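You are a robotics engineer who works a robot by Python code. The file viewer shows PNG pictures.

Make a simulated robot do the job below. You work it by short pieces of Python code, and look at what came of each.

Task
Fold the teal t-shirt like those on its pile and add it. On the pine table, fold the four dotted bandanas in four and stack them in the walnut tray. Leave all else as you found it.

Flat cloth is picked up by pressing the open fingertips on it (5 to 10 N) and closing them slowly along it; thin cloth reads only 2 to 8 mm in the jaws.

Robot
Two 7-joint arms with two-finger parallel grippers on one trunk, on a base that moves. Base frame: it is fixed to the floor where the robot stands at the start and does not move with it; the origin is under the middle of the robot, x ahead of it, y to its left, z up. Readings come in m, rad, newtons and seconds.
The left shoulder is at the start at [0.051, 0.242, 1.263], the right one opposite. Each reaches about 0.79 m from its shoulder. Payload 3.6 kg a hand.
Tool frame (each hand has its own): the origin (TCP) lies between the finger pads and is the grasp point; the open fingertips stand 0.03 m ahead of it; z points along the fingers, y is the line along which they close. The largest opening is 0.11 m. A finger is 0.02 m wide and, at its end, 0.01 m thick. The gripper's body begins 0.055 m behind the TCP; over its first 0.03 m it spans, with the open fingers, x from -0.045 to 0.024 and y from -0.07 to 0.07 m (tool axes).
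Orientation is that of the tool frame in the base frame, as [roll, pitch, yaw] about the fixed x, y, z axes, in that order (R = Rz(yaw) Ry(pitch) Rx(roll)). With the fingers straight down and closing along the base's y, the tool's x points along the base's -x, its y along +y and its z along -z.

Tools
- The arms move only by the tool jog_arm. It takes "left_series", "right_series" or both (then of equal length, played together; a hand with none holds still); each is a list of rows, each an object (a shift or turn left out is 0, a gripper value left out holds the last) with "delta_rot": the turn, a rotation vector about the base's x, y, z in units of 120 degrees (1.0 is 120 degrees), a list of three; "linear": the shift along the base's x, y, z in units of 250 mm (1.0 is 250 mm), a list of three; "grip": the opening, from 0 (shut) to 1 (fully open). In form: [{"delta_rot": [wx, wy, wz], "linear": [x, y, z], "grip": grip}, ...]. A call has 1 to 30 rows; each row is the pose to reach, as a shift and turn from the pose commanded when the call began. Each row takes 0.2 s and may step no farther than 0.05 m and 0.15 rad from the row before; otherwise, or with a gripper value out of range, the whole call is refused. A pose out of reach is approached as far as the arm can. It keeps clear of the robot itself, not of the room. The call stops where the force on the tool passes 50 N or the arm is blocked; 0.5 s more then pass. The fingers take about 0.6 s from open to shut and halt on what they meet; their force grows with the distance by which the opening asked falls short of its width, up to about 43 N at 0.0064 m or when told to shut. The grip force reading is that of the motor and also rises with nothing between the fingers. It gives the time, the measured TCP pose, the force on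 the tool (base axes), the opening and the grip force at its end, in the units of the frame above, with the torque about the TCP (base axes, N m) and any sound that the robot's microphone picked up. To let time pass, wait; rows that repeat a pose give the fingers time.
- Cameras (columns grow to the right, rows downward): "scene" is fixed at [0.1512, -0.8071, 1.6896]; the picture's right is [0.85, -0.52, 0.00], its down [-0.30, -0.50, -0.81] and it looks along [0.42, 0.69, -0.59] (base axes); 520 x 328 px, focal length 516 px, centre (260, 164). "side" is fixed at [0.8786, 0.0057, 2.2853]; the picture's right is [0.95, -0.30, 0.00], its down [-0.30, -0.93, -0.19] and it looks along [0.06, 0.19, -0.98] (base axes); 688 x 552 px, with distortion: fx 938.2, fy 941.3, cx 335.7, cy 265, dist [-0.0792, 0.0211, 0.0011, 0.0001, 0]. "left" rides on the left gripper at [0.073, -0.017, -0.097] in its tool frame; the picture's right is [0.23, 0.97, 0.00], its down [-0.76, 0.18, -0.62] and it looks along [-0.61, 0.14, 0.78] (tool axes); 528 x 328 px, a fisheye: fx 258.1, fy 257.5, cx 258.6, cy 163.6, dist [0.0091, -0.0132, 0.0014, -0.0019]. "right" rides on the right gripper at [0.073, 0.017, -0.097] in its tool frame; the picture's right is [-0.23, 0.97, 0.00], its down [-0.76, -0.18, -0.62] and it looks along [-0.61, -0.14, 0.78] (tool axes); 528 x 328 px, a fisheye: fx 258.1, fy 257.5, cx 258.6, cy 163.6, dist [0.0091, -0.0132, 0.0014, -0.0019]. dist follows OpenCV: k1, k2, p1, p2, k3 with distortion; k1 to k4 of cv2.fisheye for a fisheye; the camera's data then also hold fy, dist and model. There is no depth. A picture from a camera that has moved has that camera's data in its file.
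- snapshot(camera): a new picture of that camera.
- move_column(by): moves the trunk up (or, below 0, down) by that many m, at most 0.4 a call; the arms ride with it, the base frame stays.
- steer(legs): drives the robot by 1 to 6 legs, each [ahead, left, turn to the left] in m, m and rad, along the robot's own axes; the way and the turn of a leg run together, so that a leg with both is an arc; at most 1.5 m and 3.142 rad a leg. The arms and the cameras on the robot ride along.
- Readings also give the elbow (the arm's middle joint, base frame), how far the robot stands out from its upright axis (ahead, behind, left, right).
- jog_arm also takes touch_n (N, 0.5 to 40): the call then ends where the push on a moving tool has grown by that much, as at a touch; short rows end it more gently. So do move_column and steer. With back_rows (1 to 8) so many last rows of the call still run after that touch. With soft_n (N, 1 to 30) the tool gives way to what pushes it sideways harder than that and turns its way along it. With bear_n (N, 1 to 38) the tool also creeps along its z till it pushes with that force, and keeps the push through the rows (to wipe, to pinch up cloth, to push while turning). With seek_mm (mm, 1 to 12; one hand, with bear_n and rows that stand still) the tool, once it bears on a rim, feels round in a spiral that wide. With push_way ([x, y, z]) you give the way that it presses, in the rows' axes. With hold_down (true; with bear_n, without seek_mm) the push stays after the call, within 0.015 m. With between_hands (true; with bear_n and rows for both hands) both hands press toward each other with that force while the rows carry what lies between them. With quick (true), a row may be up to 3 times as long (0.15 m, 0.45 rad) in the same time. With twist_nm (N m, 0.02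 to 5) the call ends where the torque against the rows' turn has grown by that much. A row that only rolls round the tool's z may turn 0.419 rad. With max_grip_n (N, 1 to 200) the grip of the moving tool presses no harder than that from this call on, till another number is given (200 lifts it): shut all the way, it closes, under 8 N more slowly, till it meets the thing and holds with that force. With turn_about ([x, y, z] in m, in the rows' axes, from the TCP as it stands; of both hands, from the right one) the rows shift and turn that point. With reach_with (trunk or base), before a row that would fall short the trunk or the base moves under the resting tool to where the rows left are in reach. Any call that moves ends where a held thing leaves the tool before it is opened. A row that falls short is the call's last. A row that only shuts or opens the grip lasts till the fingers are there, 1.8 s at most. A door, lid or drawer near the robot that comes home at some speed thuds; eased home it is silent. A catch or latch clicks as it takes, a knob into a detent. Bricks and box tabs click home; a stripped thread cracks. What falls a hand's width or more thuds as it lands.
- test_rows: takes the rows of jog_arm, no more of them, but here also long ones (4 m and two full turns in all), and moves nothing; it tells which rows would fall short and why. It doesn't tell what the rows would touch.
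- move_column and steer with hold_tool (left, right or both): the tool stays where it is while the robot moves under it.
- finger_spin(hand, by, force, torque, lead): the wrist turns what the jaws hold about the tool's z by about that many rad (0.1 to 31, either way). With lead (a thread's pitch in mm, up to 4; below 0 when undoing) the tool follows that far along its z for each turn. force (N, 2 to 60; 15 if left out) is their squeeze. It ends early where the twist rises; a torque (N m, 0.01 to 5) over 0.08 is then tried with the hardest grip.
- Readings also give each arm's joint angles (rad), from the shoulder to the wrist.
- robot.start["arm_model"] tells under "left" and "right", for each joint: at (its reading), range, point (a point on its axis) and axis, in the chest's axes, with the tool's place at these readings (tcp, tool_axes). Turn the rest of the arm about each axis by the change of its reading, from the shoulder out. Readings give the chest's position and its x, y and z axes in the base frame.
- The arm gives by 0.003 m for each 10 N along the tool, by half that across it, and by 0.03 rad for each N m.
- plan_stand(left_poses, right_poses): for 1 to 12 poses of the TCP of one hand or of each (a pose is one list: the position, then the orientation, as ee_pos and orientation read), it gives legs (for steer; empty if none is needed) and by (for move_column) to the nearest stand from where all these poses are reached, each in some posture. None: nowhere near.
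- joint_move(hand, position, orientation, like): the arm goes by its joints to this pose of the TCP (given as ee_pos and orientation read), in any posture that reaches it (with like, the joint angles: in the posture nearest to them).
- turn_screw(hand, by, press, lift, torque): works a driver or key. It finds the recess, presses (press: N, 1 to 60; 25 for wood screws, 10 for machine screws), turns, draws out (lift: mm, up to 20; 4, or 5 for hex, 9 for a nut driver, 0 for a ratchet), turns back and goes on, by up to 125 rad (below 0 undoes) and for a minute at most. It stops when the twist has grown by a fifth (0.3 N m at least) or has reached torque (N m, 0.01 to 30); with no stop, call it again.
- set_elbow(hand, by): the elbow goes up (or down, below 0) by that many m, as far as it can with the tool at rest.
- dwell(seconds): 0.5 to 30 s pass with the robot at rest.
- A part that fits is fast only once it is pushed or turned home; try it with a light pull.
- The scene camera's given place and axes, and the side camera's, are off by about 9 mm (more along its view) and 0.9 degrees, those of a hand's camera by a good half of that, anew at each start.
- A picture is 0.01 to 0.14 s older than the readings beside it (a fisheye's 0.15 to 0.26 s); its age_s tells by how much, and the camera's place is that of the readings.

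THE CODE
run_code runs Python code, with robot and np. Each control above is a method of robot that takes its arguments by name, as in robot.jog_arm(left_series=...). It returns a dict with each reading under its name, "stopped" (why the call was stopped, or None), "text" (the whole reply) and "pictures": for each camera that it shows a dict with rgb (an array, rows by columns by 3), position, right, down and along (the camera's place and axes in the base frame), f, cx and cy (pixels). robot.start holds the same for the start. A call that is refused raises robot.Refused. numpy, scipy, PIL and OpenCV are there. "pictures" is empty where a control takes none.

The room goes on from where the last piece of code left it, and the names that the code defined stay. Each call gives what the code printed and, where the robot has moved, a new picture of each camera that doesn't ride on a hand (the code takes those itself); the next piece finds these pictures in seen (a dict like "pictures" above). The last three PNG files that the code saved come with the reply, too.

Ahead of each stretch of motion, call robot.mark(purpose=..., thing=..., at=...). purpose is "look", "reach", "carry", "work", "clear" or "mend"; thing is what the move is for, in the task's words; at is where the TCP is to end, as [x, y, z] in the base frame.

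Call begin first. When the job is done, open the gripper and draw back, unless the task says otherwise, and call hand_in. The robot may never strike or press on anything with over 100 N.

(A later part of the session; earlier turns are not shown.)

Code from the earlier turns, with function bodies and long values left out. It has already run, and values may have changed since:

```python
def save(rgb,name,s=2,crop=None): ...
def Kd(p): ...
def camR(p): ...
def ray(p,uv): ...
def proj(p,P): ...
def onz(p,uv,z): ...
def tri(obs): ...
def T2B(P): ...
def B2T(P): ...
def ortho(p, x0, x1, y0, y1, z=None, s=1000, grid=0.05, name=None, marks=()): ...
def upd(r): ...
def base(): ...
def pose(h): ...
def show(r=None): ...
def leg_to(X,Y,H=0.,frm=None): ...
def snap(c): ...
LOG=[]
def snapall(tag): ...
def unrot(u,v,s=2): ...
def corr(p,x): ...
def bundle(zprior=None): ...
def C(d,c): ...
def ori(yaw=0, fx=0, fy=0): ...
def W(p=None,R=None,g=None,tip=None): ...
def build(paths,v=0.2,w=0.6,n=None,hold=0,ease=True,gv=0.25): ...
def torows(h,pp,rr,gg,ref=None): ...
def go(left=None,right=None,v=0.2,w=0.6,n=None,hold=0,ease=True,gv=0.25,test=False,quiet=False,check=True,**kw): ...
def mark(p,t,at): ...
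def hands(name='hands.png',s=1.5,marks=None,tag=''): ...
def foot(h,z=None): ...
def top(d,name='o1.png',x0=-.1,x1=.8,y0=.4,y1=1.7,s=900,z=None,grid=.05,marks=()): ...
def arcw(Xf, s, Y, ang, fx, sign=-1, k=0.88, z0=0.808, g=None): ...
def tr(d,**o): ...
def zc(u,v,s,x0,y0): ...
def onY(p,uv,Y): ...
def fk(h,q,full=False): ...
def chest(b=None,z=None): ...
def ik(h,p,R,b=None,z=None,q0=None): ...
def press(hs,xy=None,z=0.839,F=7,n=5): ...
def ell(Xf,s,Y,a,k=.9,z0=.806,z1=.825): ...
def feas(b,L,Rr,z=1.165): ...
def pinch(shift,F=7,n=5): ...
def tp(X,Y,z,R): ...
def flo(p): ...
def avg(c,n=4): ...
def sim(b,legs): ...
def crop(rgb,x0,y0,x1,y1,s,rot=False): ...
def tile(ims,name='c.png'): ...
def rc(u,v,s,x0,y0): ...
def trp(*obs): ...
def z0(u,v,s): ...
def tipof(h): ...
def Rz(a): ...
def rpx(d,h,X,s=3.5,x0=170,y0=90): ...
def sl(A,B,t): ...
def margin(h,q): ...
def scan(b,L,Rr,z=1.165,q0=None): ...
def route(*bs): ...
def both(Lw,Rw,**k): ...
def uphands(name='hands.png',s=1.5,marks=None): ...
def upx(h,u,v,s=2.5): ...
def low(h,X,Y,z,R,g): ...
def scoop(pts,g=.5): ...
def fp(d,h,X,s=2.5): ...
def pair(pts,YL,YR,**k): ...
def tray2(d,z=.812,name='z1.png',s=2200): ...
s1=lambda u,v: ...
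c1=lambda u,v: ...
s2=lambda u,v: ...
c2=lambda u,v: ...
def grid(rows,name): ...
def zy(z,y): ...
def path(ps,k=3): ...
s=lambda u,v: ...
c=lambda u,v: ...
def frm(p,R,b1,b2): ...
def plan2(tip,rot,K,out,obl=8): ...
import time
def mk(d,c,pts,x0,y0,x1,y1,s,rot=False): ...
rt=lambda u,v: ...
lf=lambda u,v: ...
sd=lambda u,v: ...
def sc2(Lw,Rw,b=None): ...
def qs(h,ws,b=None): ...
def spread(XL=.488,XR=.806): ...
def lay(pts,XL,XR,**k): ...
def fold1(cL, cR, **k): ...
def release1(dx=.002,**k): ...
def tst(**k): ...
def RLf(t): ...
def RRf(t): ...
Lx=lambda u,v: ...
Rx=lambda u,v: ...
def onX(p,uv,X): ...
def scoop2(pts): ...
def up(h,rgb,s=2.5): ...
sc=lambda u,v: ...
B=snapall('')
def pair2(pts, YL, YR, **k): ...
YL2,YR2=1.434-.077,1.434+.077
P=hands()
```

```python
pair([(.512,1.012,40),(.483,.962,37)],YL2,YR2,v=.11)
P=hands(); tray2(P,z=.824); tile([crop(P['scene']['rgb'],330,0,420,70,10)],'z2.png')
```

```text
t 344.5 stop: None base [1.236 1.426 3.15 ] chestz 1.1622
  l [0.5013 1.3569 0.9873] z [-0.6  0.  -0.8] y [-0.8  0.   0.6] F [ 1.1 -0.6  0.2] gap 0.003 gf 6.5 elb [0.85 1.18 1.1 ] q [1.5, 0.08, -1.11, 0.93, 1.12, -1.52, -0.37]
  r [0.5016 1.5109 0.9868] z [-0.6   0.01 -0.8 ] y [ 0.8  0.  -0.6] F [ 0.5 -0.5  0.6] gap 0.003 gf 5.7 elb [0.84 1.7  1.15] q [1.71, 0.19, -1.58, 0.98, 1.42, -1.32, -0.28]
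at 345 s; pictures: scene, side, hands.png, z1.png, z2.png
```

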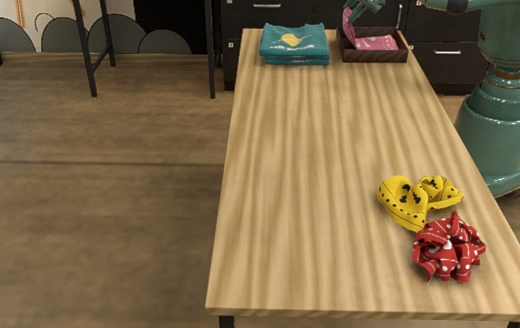

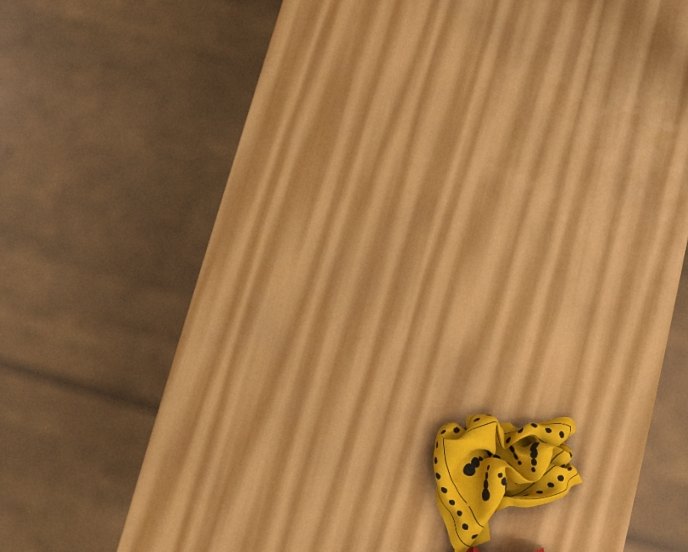

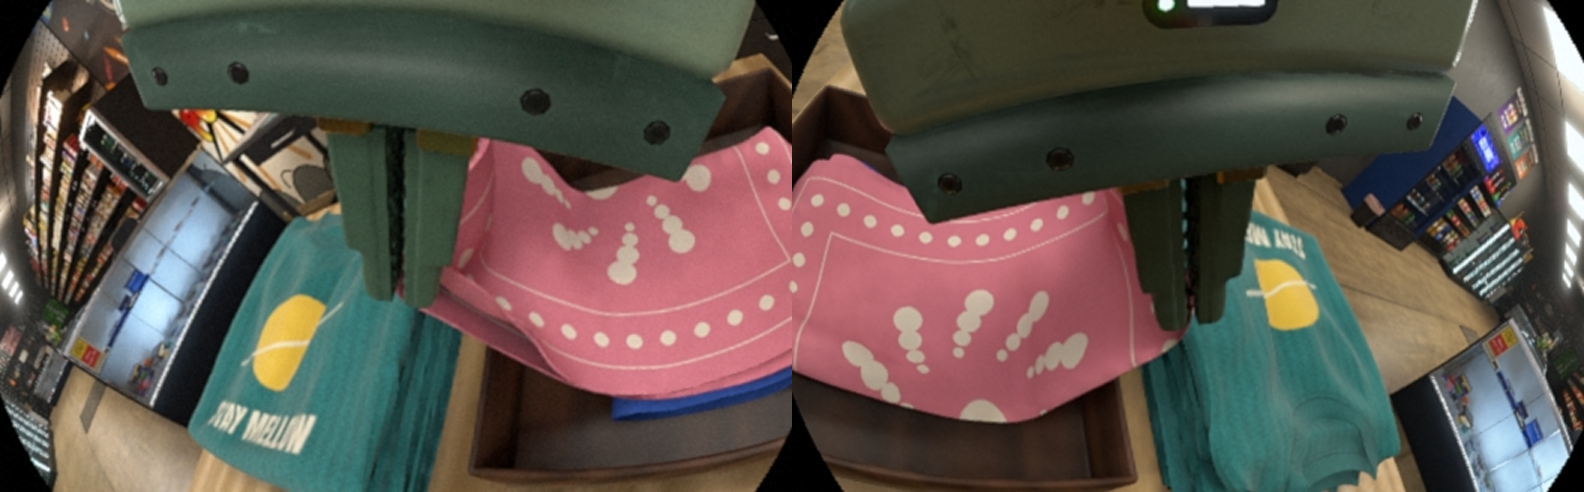

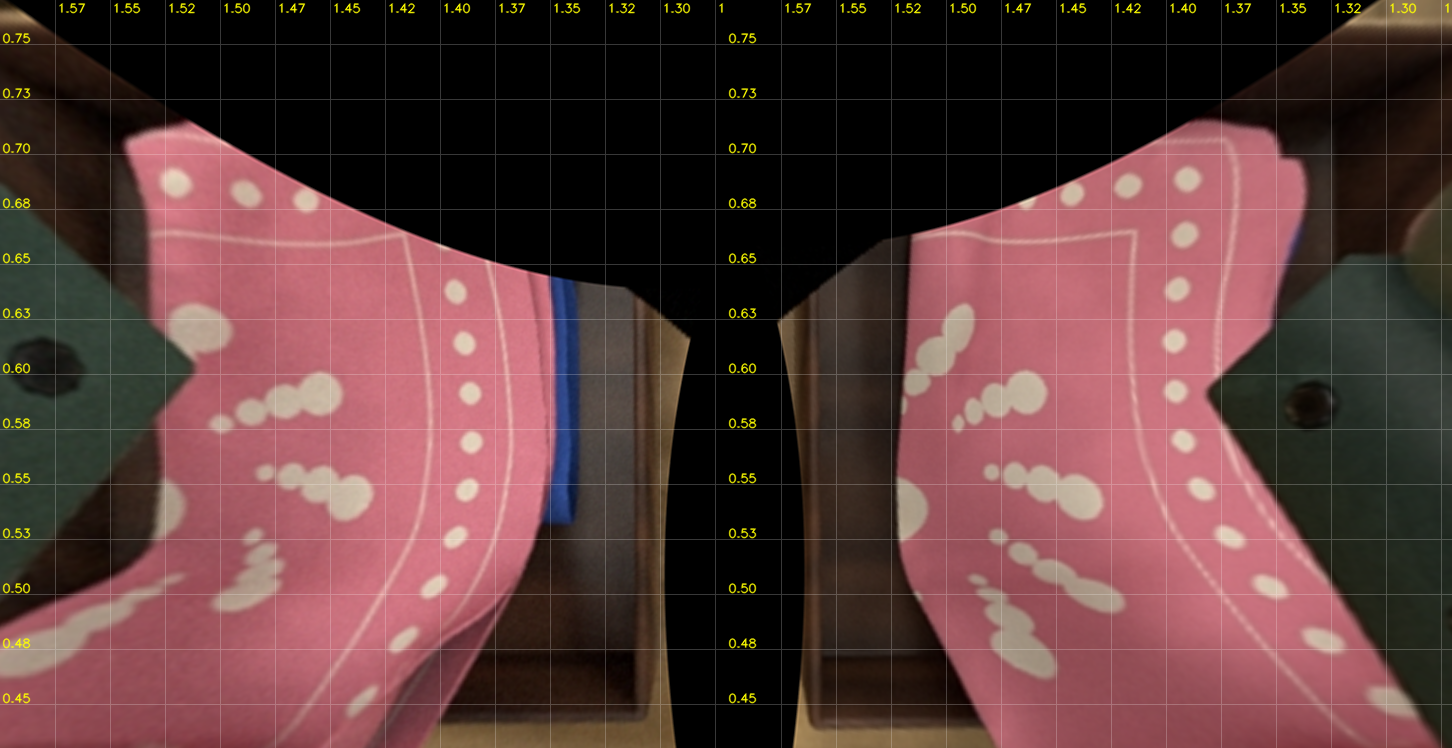

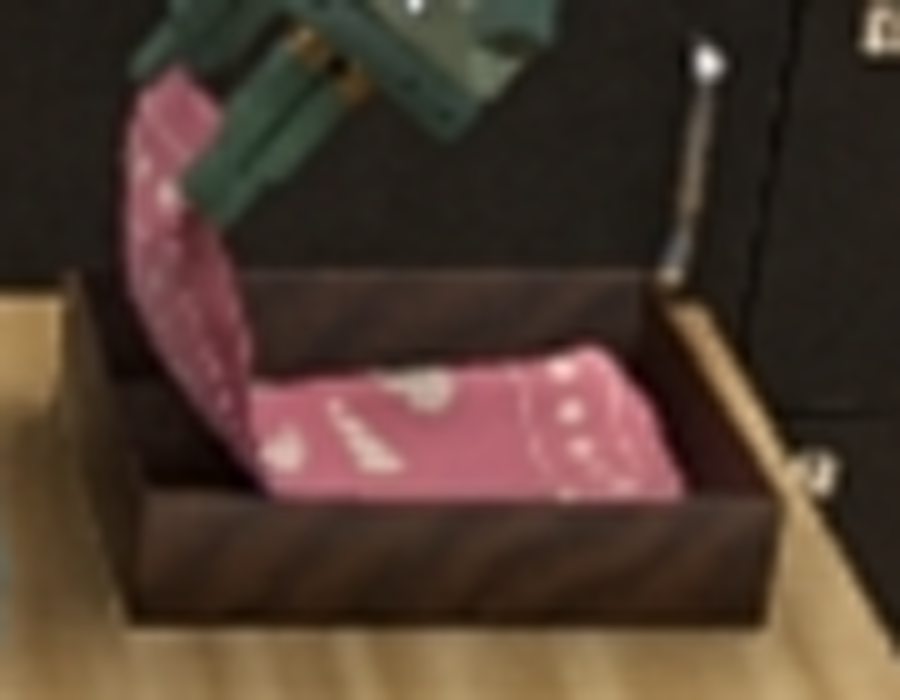

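```python
def fromortho(d,h,u,v,z,s=2200,x1=.77,y1=1.6,off=726):
    if h=='right': u-=off
    return proj(C(d,h),T2B([x1-v/s,y1-u/s,z]))[0]
sc=lambda u,v: zc(u,v,10,330,0)
for a,b in[((175,183),(565,372)),((246,193),(572,410)),((306,200),(581,446))]: tr(P,left=fromortho(P,'left',*a,.824),scene=sc(*b))
for a,b in[((306,200),(1027,202)),((456,291),(1176,289)),((464,343),(1174,341)),((470,393),(1175,391)),((221,423),(958,423)),((320,393),(1027,392))]: tr(P,left=fromortho(P,'left',*a,.824),right=fromortho(P,'right',*b,.824))
tr(P,right=fromortho(P,'right',1128,185,.824),scene=sc(568,494))
```

```text
[0.684 1.511 0.834] [array([-1.4,  0.9]), array([-0.5,  0.2])]
[0.684 1.488 0.825] [array([-1.5,  0.9]), array([-0.5,  0.2])]
[0.686 1.468 0.816] [array([-1.6,  0.9]), array([-0.5,  0.2])]
[0.679 1.462 0.822] [array([ 0.3, -0.2]), array([0.3, 0.2])]
[0.639 1.394 0.822] [array([-0.4,  0.2]), array([-0.3, -0.2])]
[0.616 1.392 0.818] [array([-0.4,  0.1]), array([-0.3, -0.1])]
[0.592 1.39  0.816] [array([-0.4,  0.1]), array([-0.3, -0.1])]
[0.578 1.496 0.828] [array([-0.,  0.]), array([-0., -0.])]
[0.592 1.46  0.817] [array([-0.1,  0. ]), array([-0.1, -0. ])]
[0.68  1.416 0.818] [array([-5.3, -4. ]), array([ 1.7, -0.7])]
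at 345 s; pictures: none, as the robot has not moved
```

```python
YL2,YR2=1.437-.077,1.437+.077
mark('work','pink dotted bandana',[.70,1.437,.88])
pair([(.535,.963,40),(.61,.932,44),(.66,.885,45),(.677,.857,45)],YL2,YR2,v=.11)
P=hands(); tile([crop(P['scene']['rgb'],330,0,420,70,10)],'z2.png')
```

```text
t 347.4 stop: None base [1.236 1.426 3.15 ] chestz 1.1632
  l [0.6985 1.3599 0.8781] z [-0.71  0.   -0.71] y [-0.71 -0.    0.71] F [ 1.1 -0.5  0.2] gap 0.003 gf 6.0 elb [0.92 1.08 0.98] q [1.07, 0.41, -1.3, 1.92, 0.81, -1.87, 0.34]
  r [0.698  1.5144 0.8783] z [-0.71 -0.   -0.71] y [ 0.71  0.   -0.71] F [ 0.8 -0.5  0.8] gap 0.003 gf 5.4 elb [0.87 1.79 1.09] q [1.53, 0.5, -1.83, 1.97, 0.94, -1.64, 0.65]
at 348 s; pictures: scene, side, hands.png, z2.png
```

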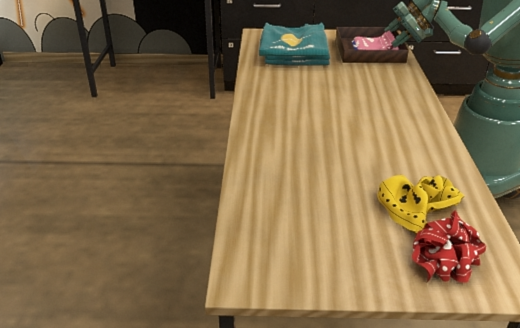

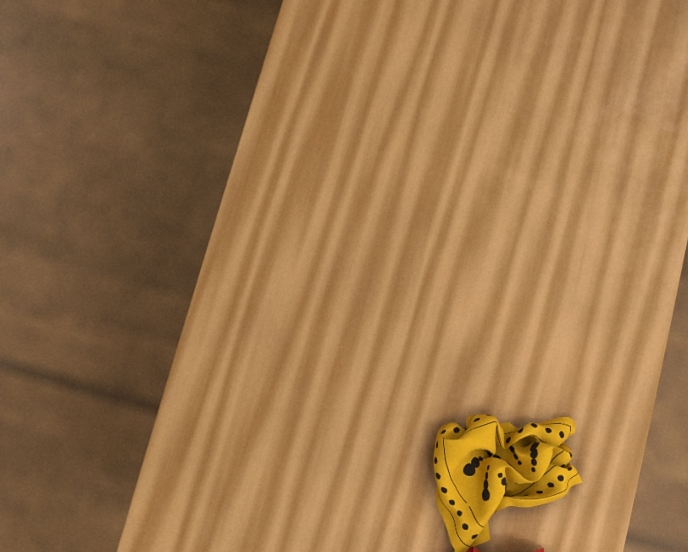

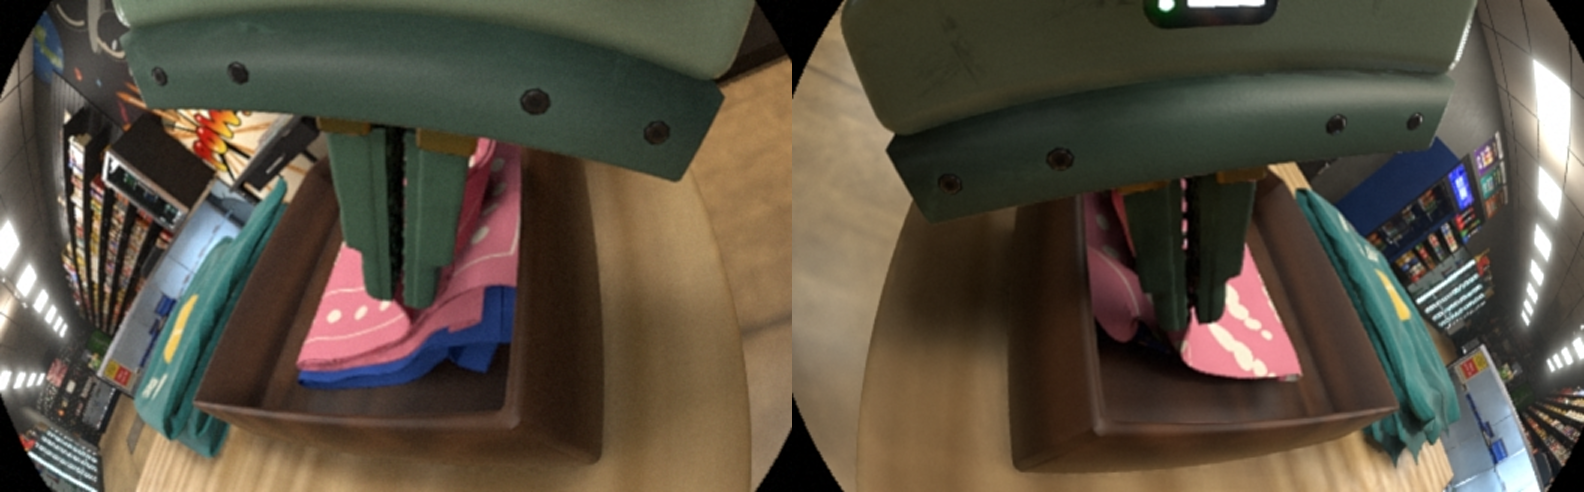

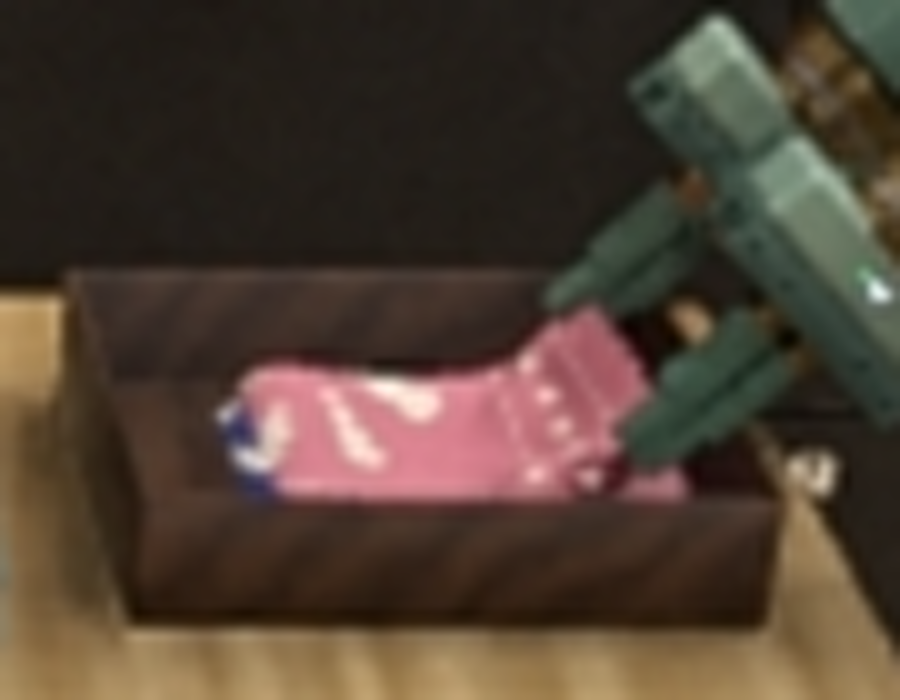

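```python
mark('clear','pink dotted bandana',[.667,1.437,1.03])
pair([(.681,.854,45,0),(.678,.858,45,.13),(.703,.883,45,.13),(.722,.915,40,.2),(.66,1.0,15,.45)],YL2,YR2,v=.09,gv=.08)
P=hands(); tray2(P,z=.826); tile([crop(P['scene']['rgb'],330,0,420,70,10)],'z2.png')
```

```text
t 351.0 stop: None base [1.236 1.426 3.15 ] chestz 1.162
  l [0.6671 1.3601 1.0287] z [-0.26 -0.   -0.97] y [-0.97  0.    0.26] F [ 0.9 -0.3  0.1] gap 0.0505 gf 0.1 elb [0.85 1.13 1.1 ] q [1.5, 0.25, -1.05, 1.53, 1.97, -2.42, 0.41]
  r [0.6682 1.5133 1.0286] z [-0.27  0.   -0.96] y [ 0.96  0.   -0.27] F [ 0.6 -0.6  0.4] gap 0.0479 gf 0.0 elb [0.85 1.77 1.19] q [1.85, 0.42, -1.56, 1.6, 2.01, -1.85, 0.2]
at 351 s; pictures: scene, side, hands.png, z1.png, z2.png
```

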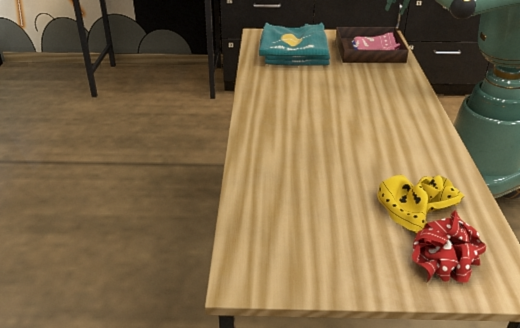

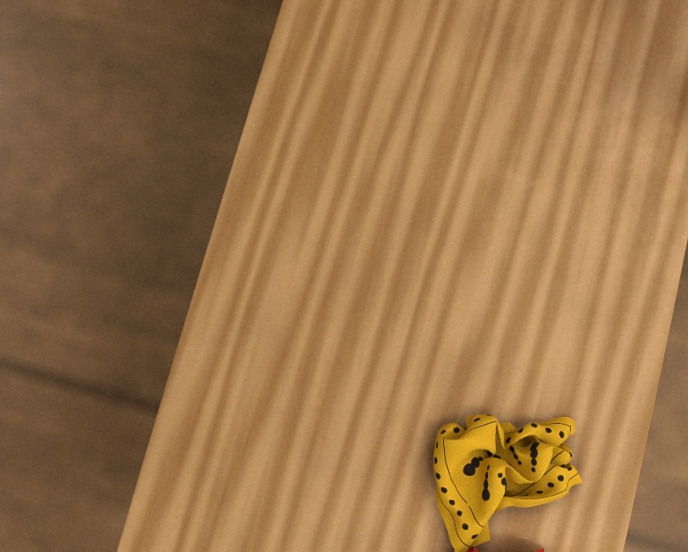

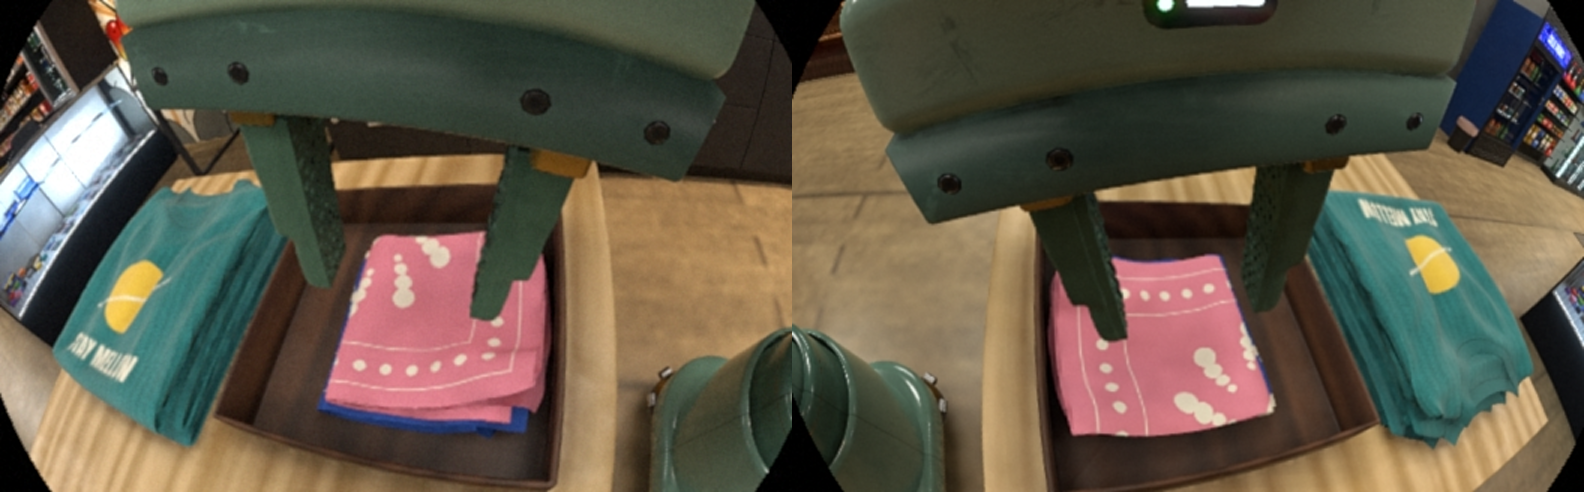

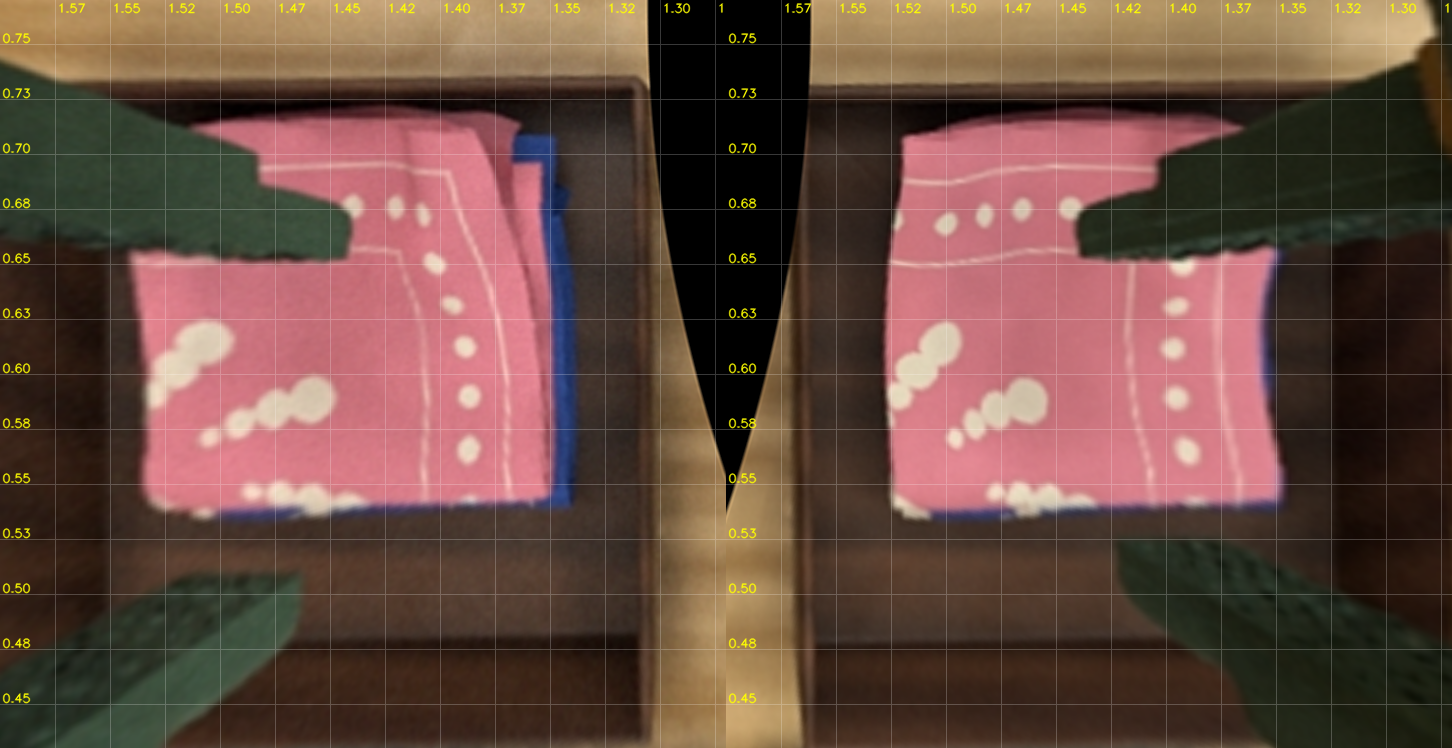

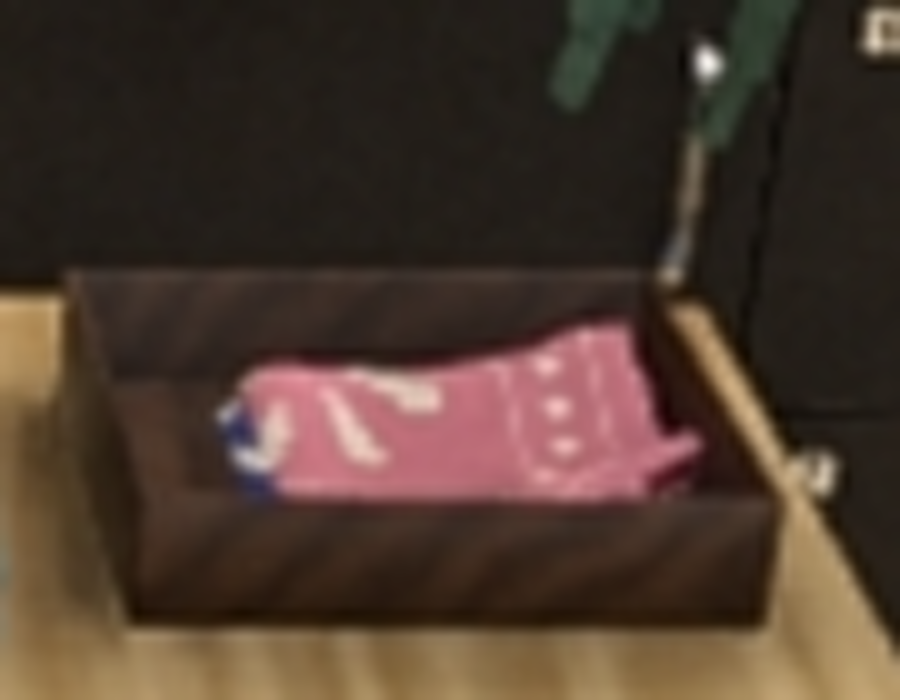

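```python
B={c:avg(c,8) for c in('scene','left','right')}
tile([crop(B['left']['rgb'],290,190,385,305,8,True),crop(B['right']['rgb'],155,160,250,305,6,True)],'z1.png')
tile([crop(B['scene']['rgb'],345,22,415,60,16)],'z2.png')
sc=lambda u,v: zc(u,v,10,330,0)
tr(P,left=fromortho(P,'left',474,131,.826),scene=sc(700,440)); tr(P,right=fromortho(P,'right',904,138,.826),scene=sc(630,326))
for a,b in[((352,207),(1070,208)),((434,263),(1181,262)),((452,304),(1176,306)),((465,346),(1173,348)),((469,450),(1187,451)),((210,437),(955,438)),((312,399),(1026,400)),((205,345),(938,345))]: tr(P,left=fromortho(P,'left',*a,.826),right=fromortho(P,'right',*b,.826))
```

```text
[0.712 1.372 0.858] [array([-2. , -0.8]), array([-0.5, -0.1])]
[0.711 1.524 0.852] [array([3.9, 0.7]), array([-0.9, -0. ])]
[0.675 1.442 0.822] [array([0.2, 0. ]), array([ 0.2, -0. ])]
[0.652 1.399 0.835] [array([-0.2, -0. ]), array([-0.2,  0. ])]
[0.631 1.395 0.825] [array([0.4, 0.1]), array([ 0.3, -0.1])]
[0.61  1.392 0.818] [array([0.3, 0.1]), array([ 0.3, -0.1])]
[0.563 1.388 0.822] [array([0.1, 0. ]), array([ 0.1, -0. ])]
[0.575 1.498 0.834] [array([0.2, 0. ]), array([ 0.2, -0.1])]
[0.586 1.461 0.821] [array([0.1, 0. ]), array([ 0.1, -0. ])]
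[0.614 1.504 0.829] [array([0., 0.]), array([ 0., -0.])]
at 351 s; pictures: z1.png, z2.png
```

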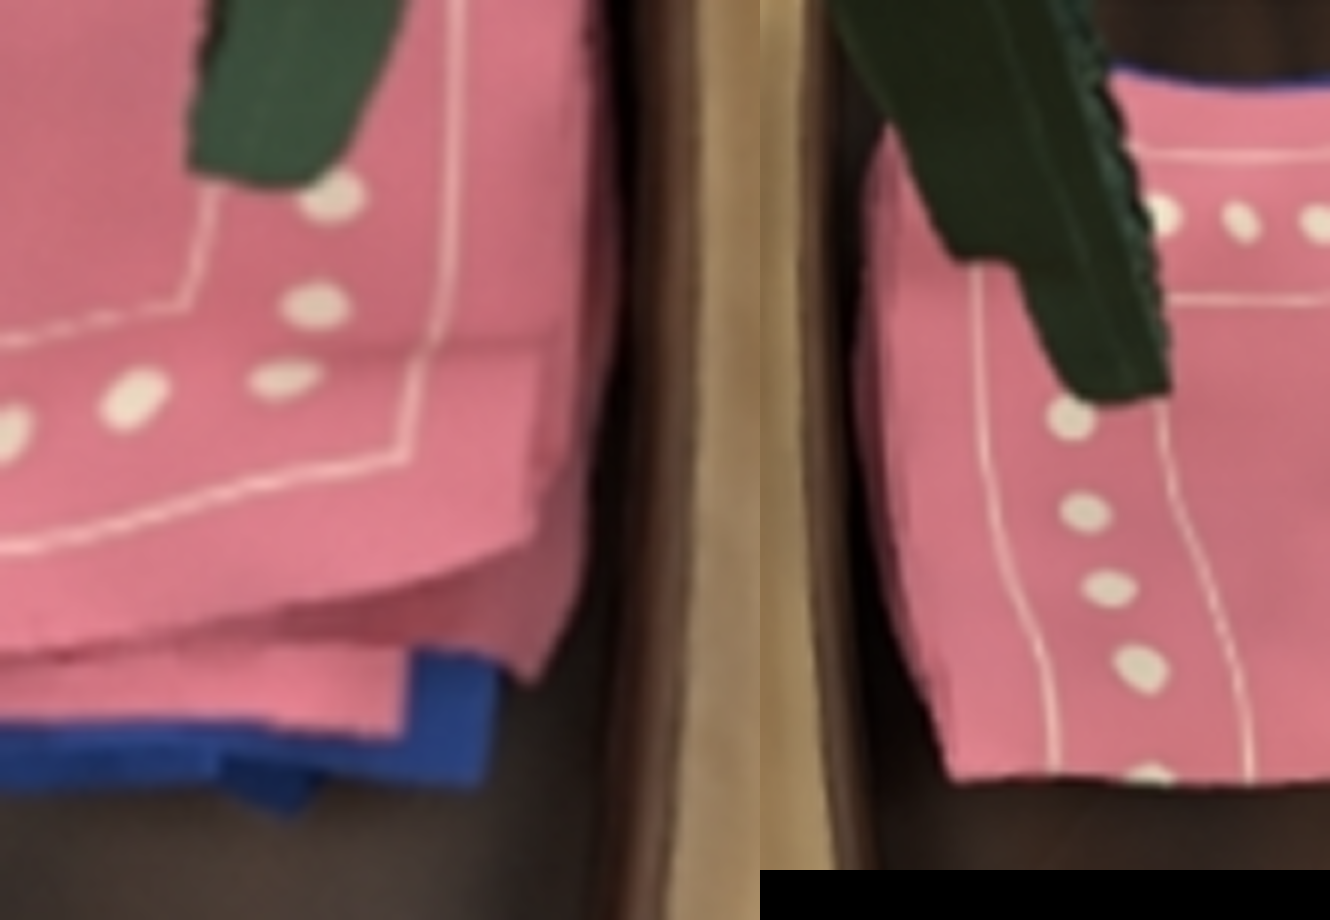

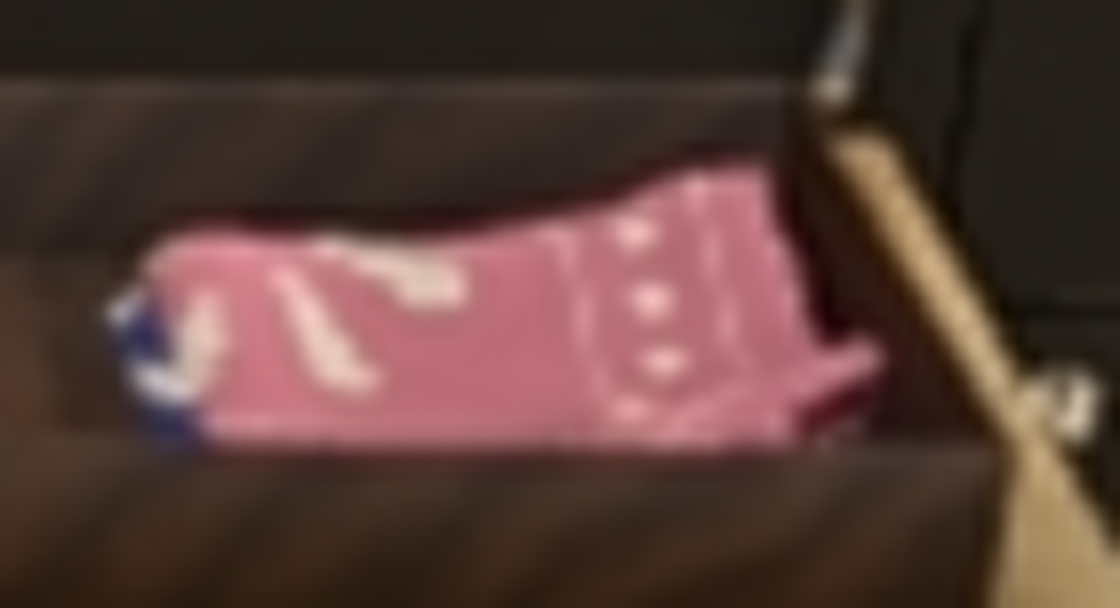

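```python
n=len(LOG)
for i in range(n-10,n): print(i,round(LOG[i]['r']['time_s']),B2T(LOG[i]['r']['left_ee_pos']).round(2))
grid([[crop(LOG[i]['left']['rgb'],230,80,400,270,4,True) for i in(n-2,n-3,n-4)],[crop(LOG[i]['left']['rgb'],230,80,400,270,4,True) for i in(n-5,n-9)]+[crop(LOG[n-10]['left']['rgb'],200,100,370,290,4,True)]],'z1.png')
```

```text
70 316 [0.85 0.64 0.79]
71 320 [0.76 0.64 1.25]
72 327 [0.71 1.35 1.2 ]
73 327 [0.71 1.35 1.2 ]
74 332 [0.51 1.36 0.98]
75 336 [0.72 1.36 1.2 ]
76 342 [0.58 1.36 1.09]
77 344 [0.5  1.36 0.99]
78 347 [0.7  1.36 0.88]
79 351 [0.67 1.36 1.03]
at 351 s; pictures: none, as the robot has not moved
```

View /tmp/z1.png

```text
The path /tmp/z1.png does not exist. Please provide a valid path.
```

```python
grid([[crop(LOG[i]['left']['rgb'],230,80,400,270,3.6,True) for i in(78,77,76)],[crop(LOG[i]['left']['rgb'],230,80,400,270,3.6,True) for i in(75,71)]+[crop(LOG[70]['left']['rgb'],200,100,370,290,3.6,True)]],'z4.png')
```

```text
at 351 s; pictures: z4.png
```

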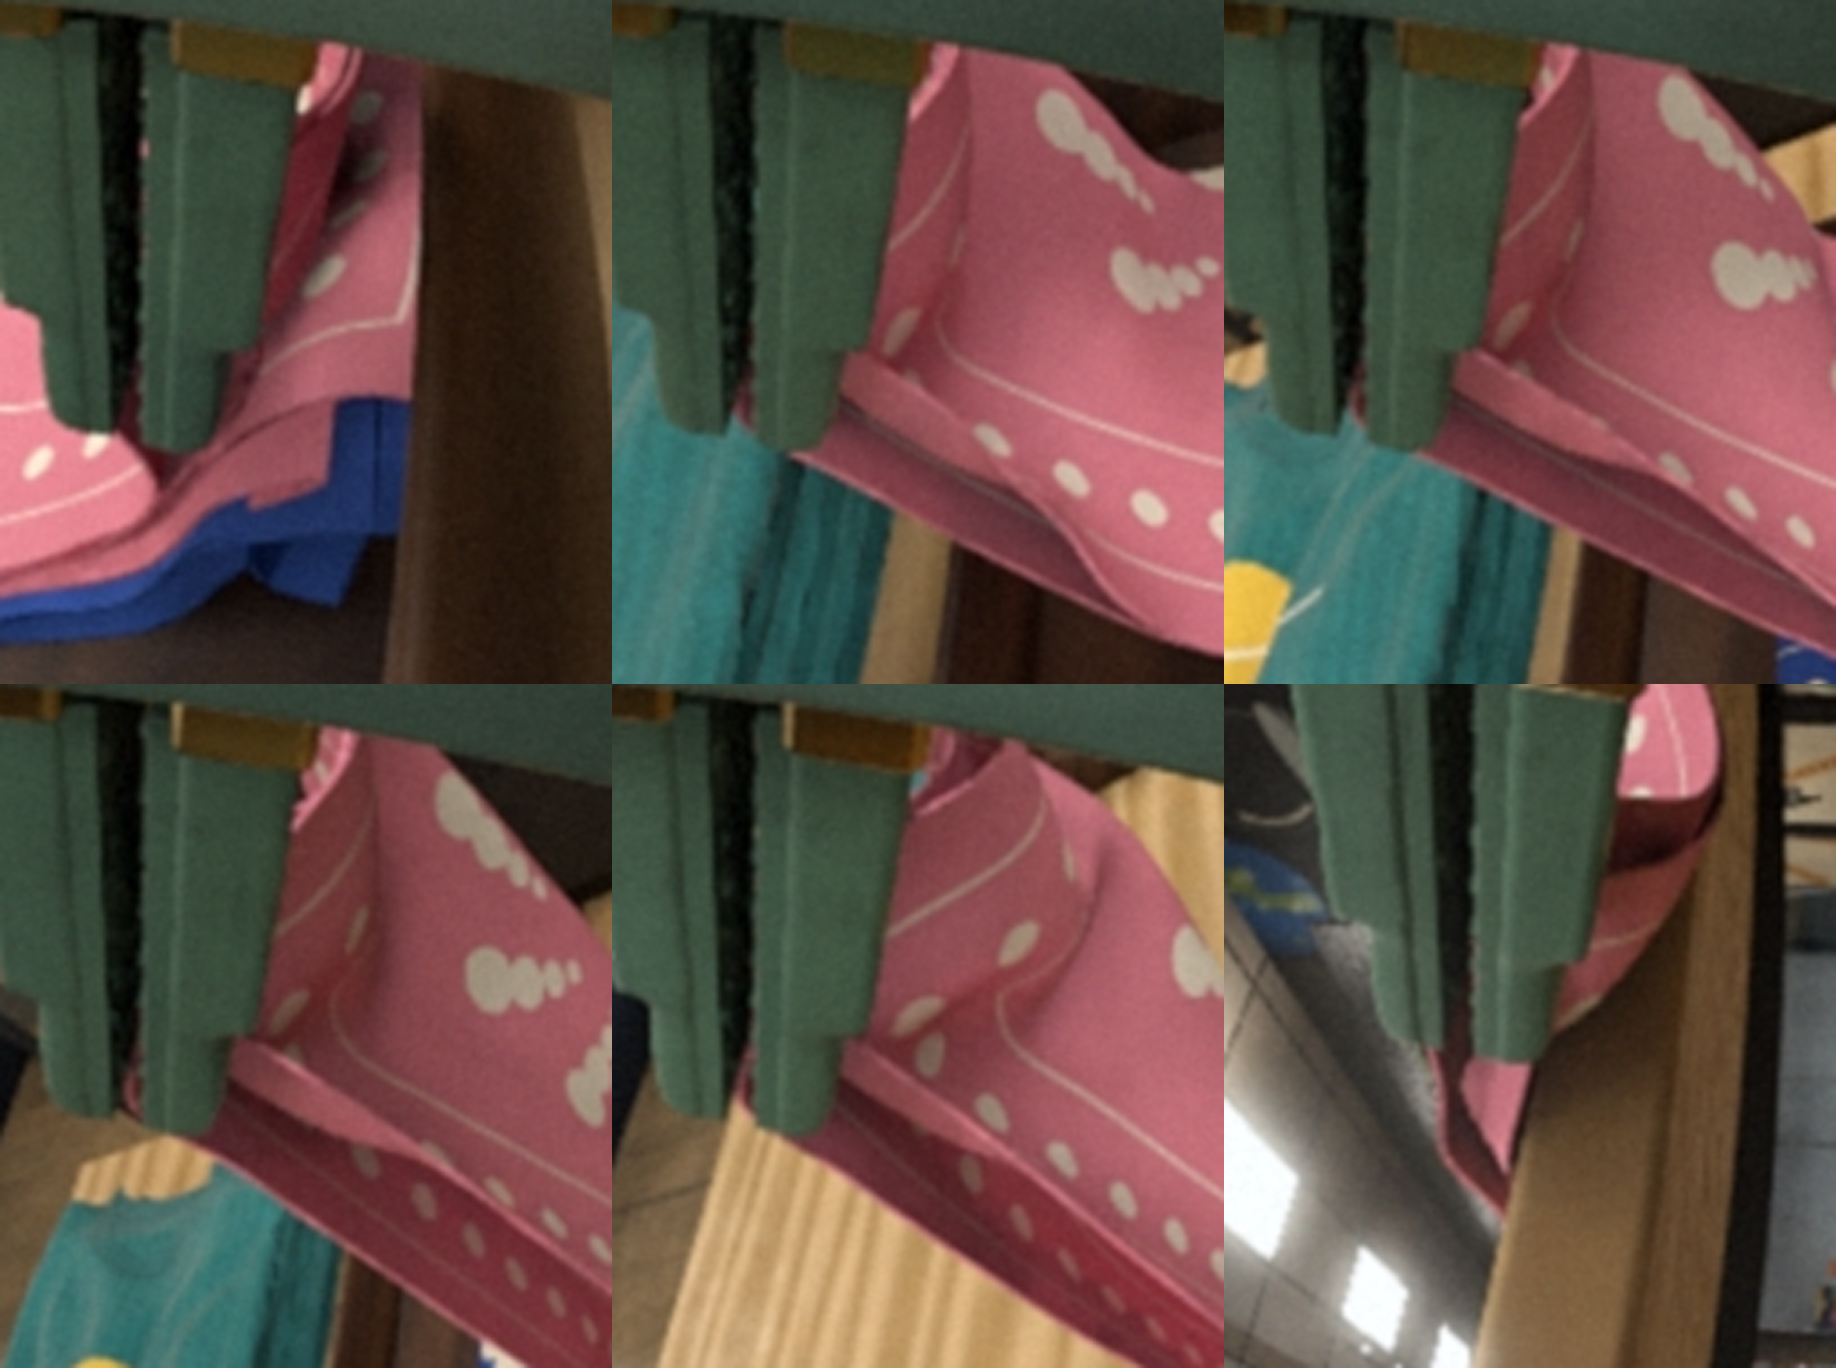

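```python
mark('mend','pink dotted bandana, raised corner',[.69,1.34,.915])
RM=ori(150,0,32)
go(left=[W(tip=[.68,1.35,.94],R=sl(pose('left')[1],RM,.7),g=.38),W(tip=[.69,1.358,.888],R=RM,g=.35)],v=.12,w=.7)
Lp=avg('left',6); tile([crop(Lp['rgb'],150,130,400,328,6,True)],'z5.png')
```

```text
t 353.7 stop: None base [1.236 1.426 3.15 ] chestz 1.1636
  l [0.6899 1.3413 0.9131] z [-0.01  0.53 -0.85] y [-0.5  -0.74 -0.46] F [ 0.9 -0.7  0. ] gap 0.0386 gf 0.1 elb [0.91 1.07 1.  ] q [1.08, 0.44, -0.82, 1.54, 1.89, -1.82, 0.85]
  r [0.6684 1.5132 1.0284] z [-0.27  0.   -0.96] y [ 0.96  0.   -0.27] F [ 0.7 -0.5  0.4] gap 0.0479 gf 0.0 elb [0.85 1.77 1.19] q [1.85, 0.42, -1.56, 1.6, 2.01, -1.85, 0.2]
at 354 s; pictures: scene, side, z5.png
```

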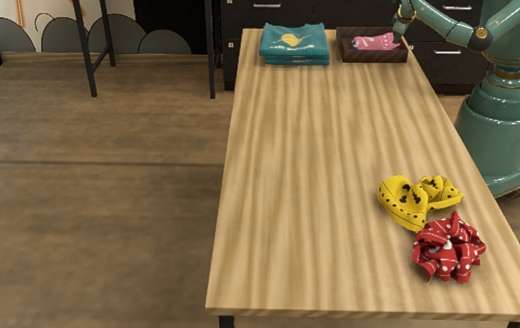

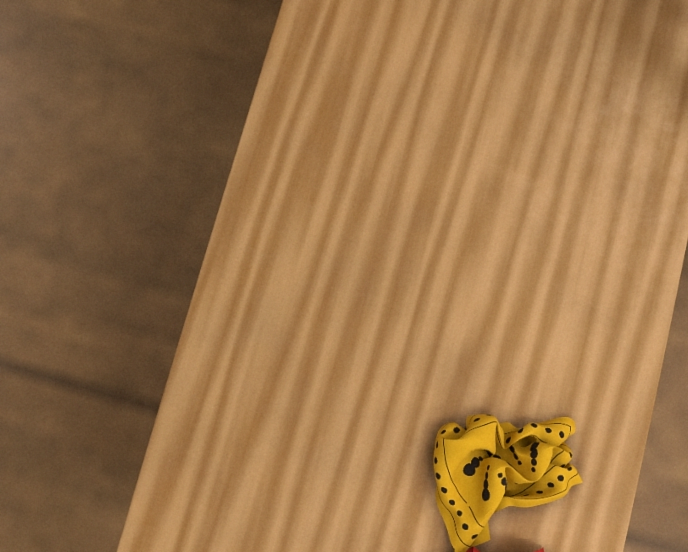

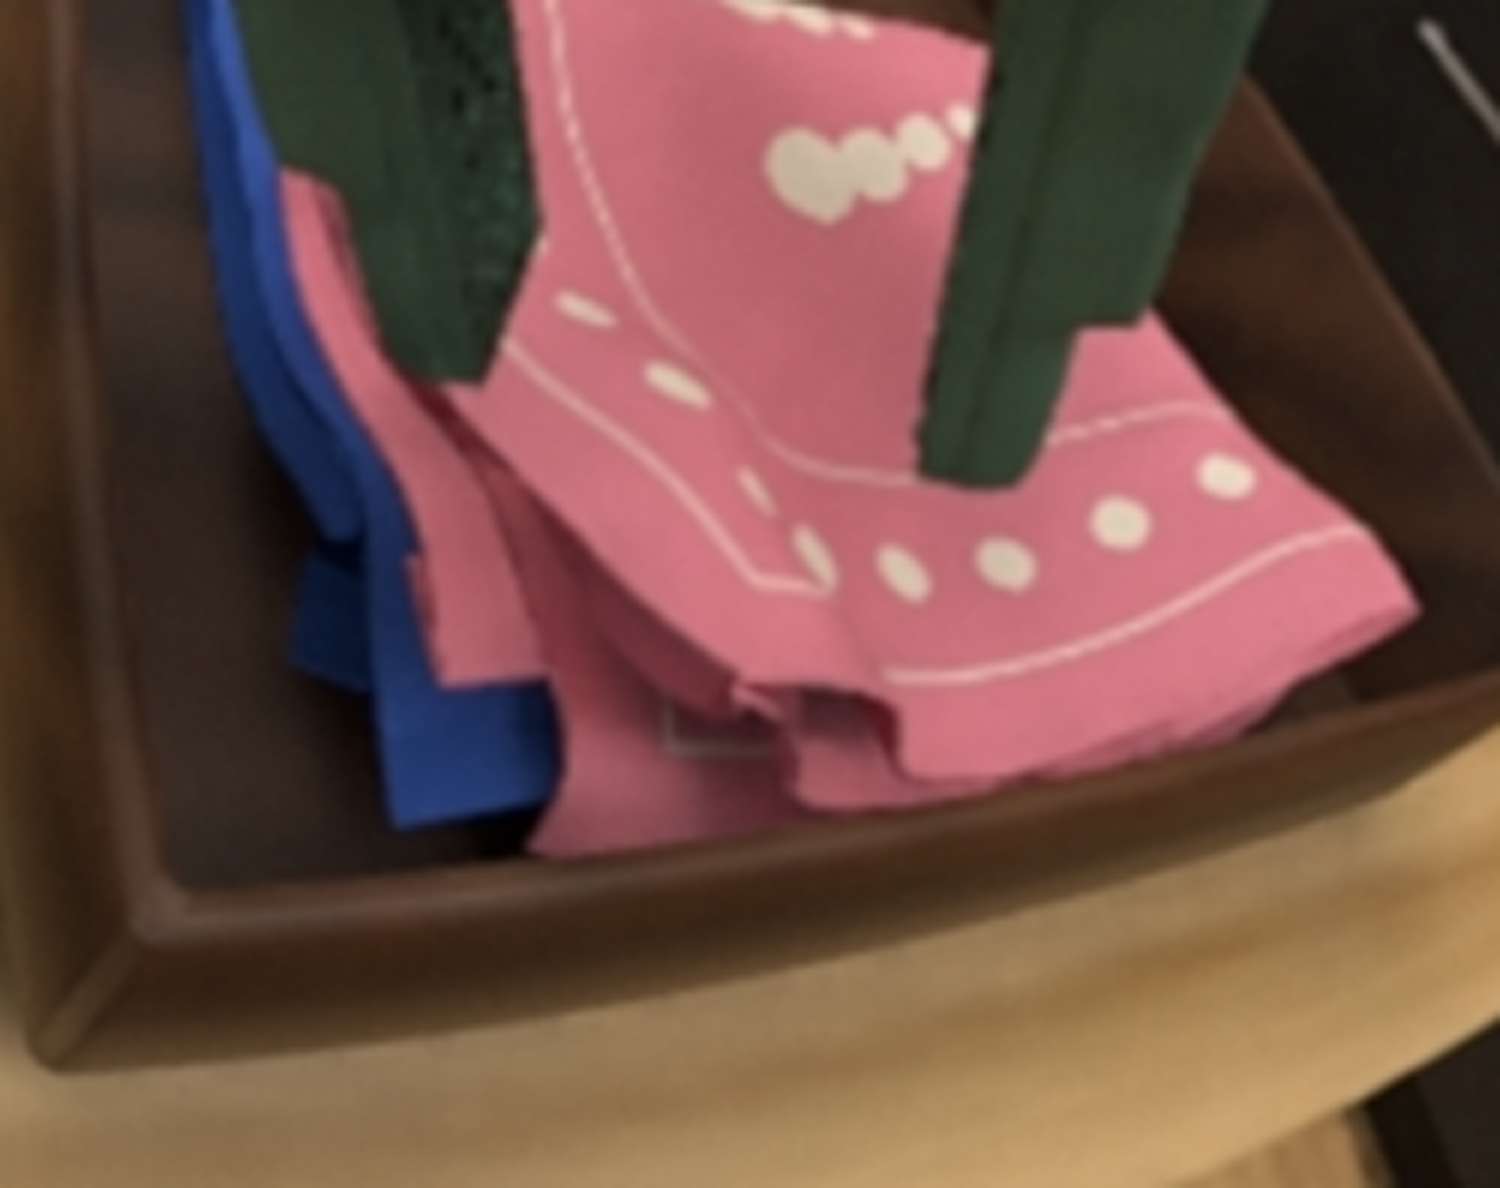

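```python
RM=ori(165,0,30)
go(left=[W(tip=[.692,1.415,.885],R=RM,g=0),W(tip=[.692,1.432,.85],R=RM,g=0),W(tip=[.692,1.424,.833],R=RM),W(tip=[.693,1.40,.830],R=RM),W(tip=[.694,1.376,.827],R=RM)],v=.06,gv=.12)
Pa=snapall('')
go(left=[W(tip=[.694,1.362,.85],R=RM),W(tip=[.685,1.35,.90],R=ori(155,0,30),g=.35)],v=.1)
Lp=avg('left',6); tile([crop(Pa['left']['rgb'],150,100,400,298,3.5,True),crop(Lp['rgb'],150,130,400,328,4.5,True)],'z5.png')
```

```text
t 357.1 stop: None base [1.236 1.426 3.15 ] chestz 1.1625
  l [0.6943 1.3613 0.8537] z [ 0.    0.5  -0.86] y [-0.26 -0.83 -0.49] F [ 0.5 -0.2  0.5] gap 0.0 gf 32.3 elb [0.92 1.09 0.98] q [1.01, 0.39, -0.88, 1.46, 1.75, -1.7, 1.02]
  r [0.6685 1.5134 1.0284] z [-0.27  0.   -0.96] y [ 0.96  0.   -0.27] F [ 0.7 -0.5  0.7] gap 0.0479 gf 0.0 elb [0.85 1.77 1.19] q [1.85, 0.42, -1.56, 1.6, 2.01, -1.85, 0.2]
t 358.8 stop: None base [1.236 1.426 3.15 ] chestz 1.163
  l [0.6849 1.3352 0.926 ] z [ 0.    0.5  -0.87] y [-0.42 -0.79 -0.45] F [ 0.6 -0.7  0.5] gap 0.0389 gf 0.0 elb [0.9  1.07 1.01] q [1.14, 0.45, -0.84, 1.52, 1.94, -1.87, 0.98]
  r [0.6685 1.5133 1.0283] z [-0.27  0.   -0.96] y [ 0.96  0.   -0.27] F [ 0.6 -0.3  0.6] gap 0.0479 gf 0.1 elb [0.85 1.77 1.19] q [1.85, 0.42, -1.56, 1.6, 2.01, -1.85, 0.2]
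at 359 s; pictures: scene, side, z5.png
```

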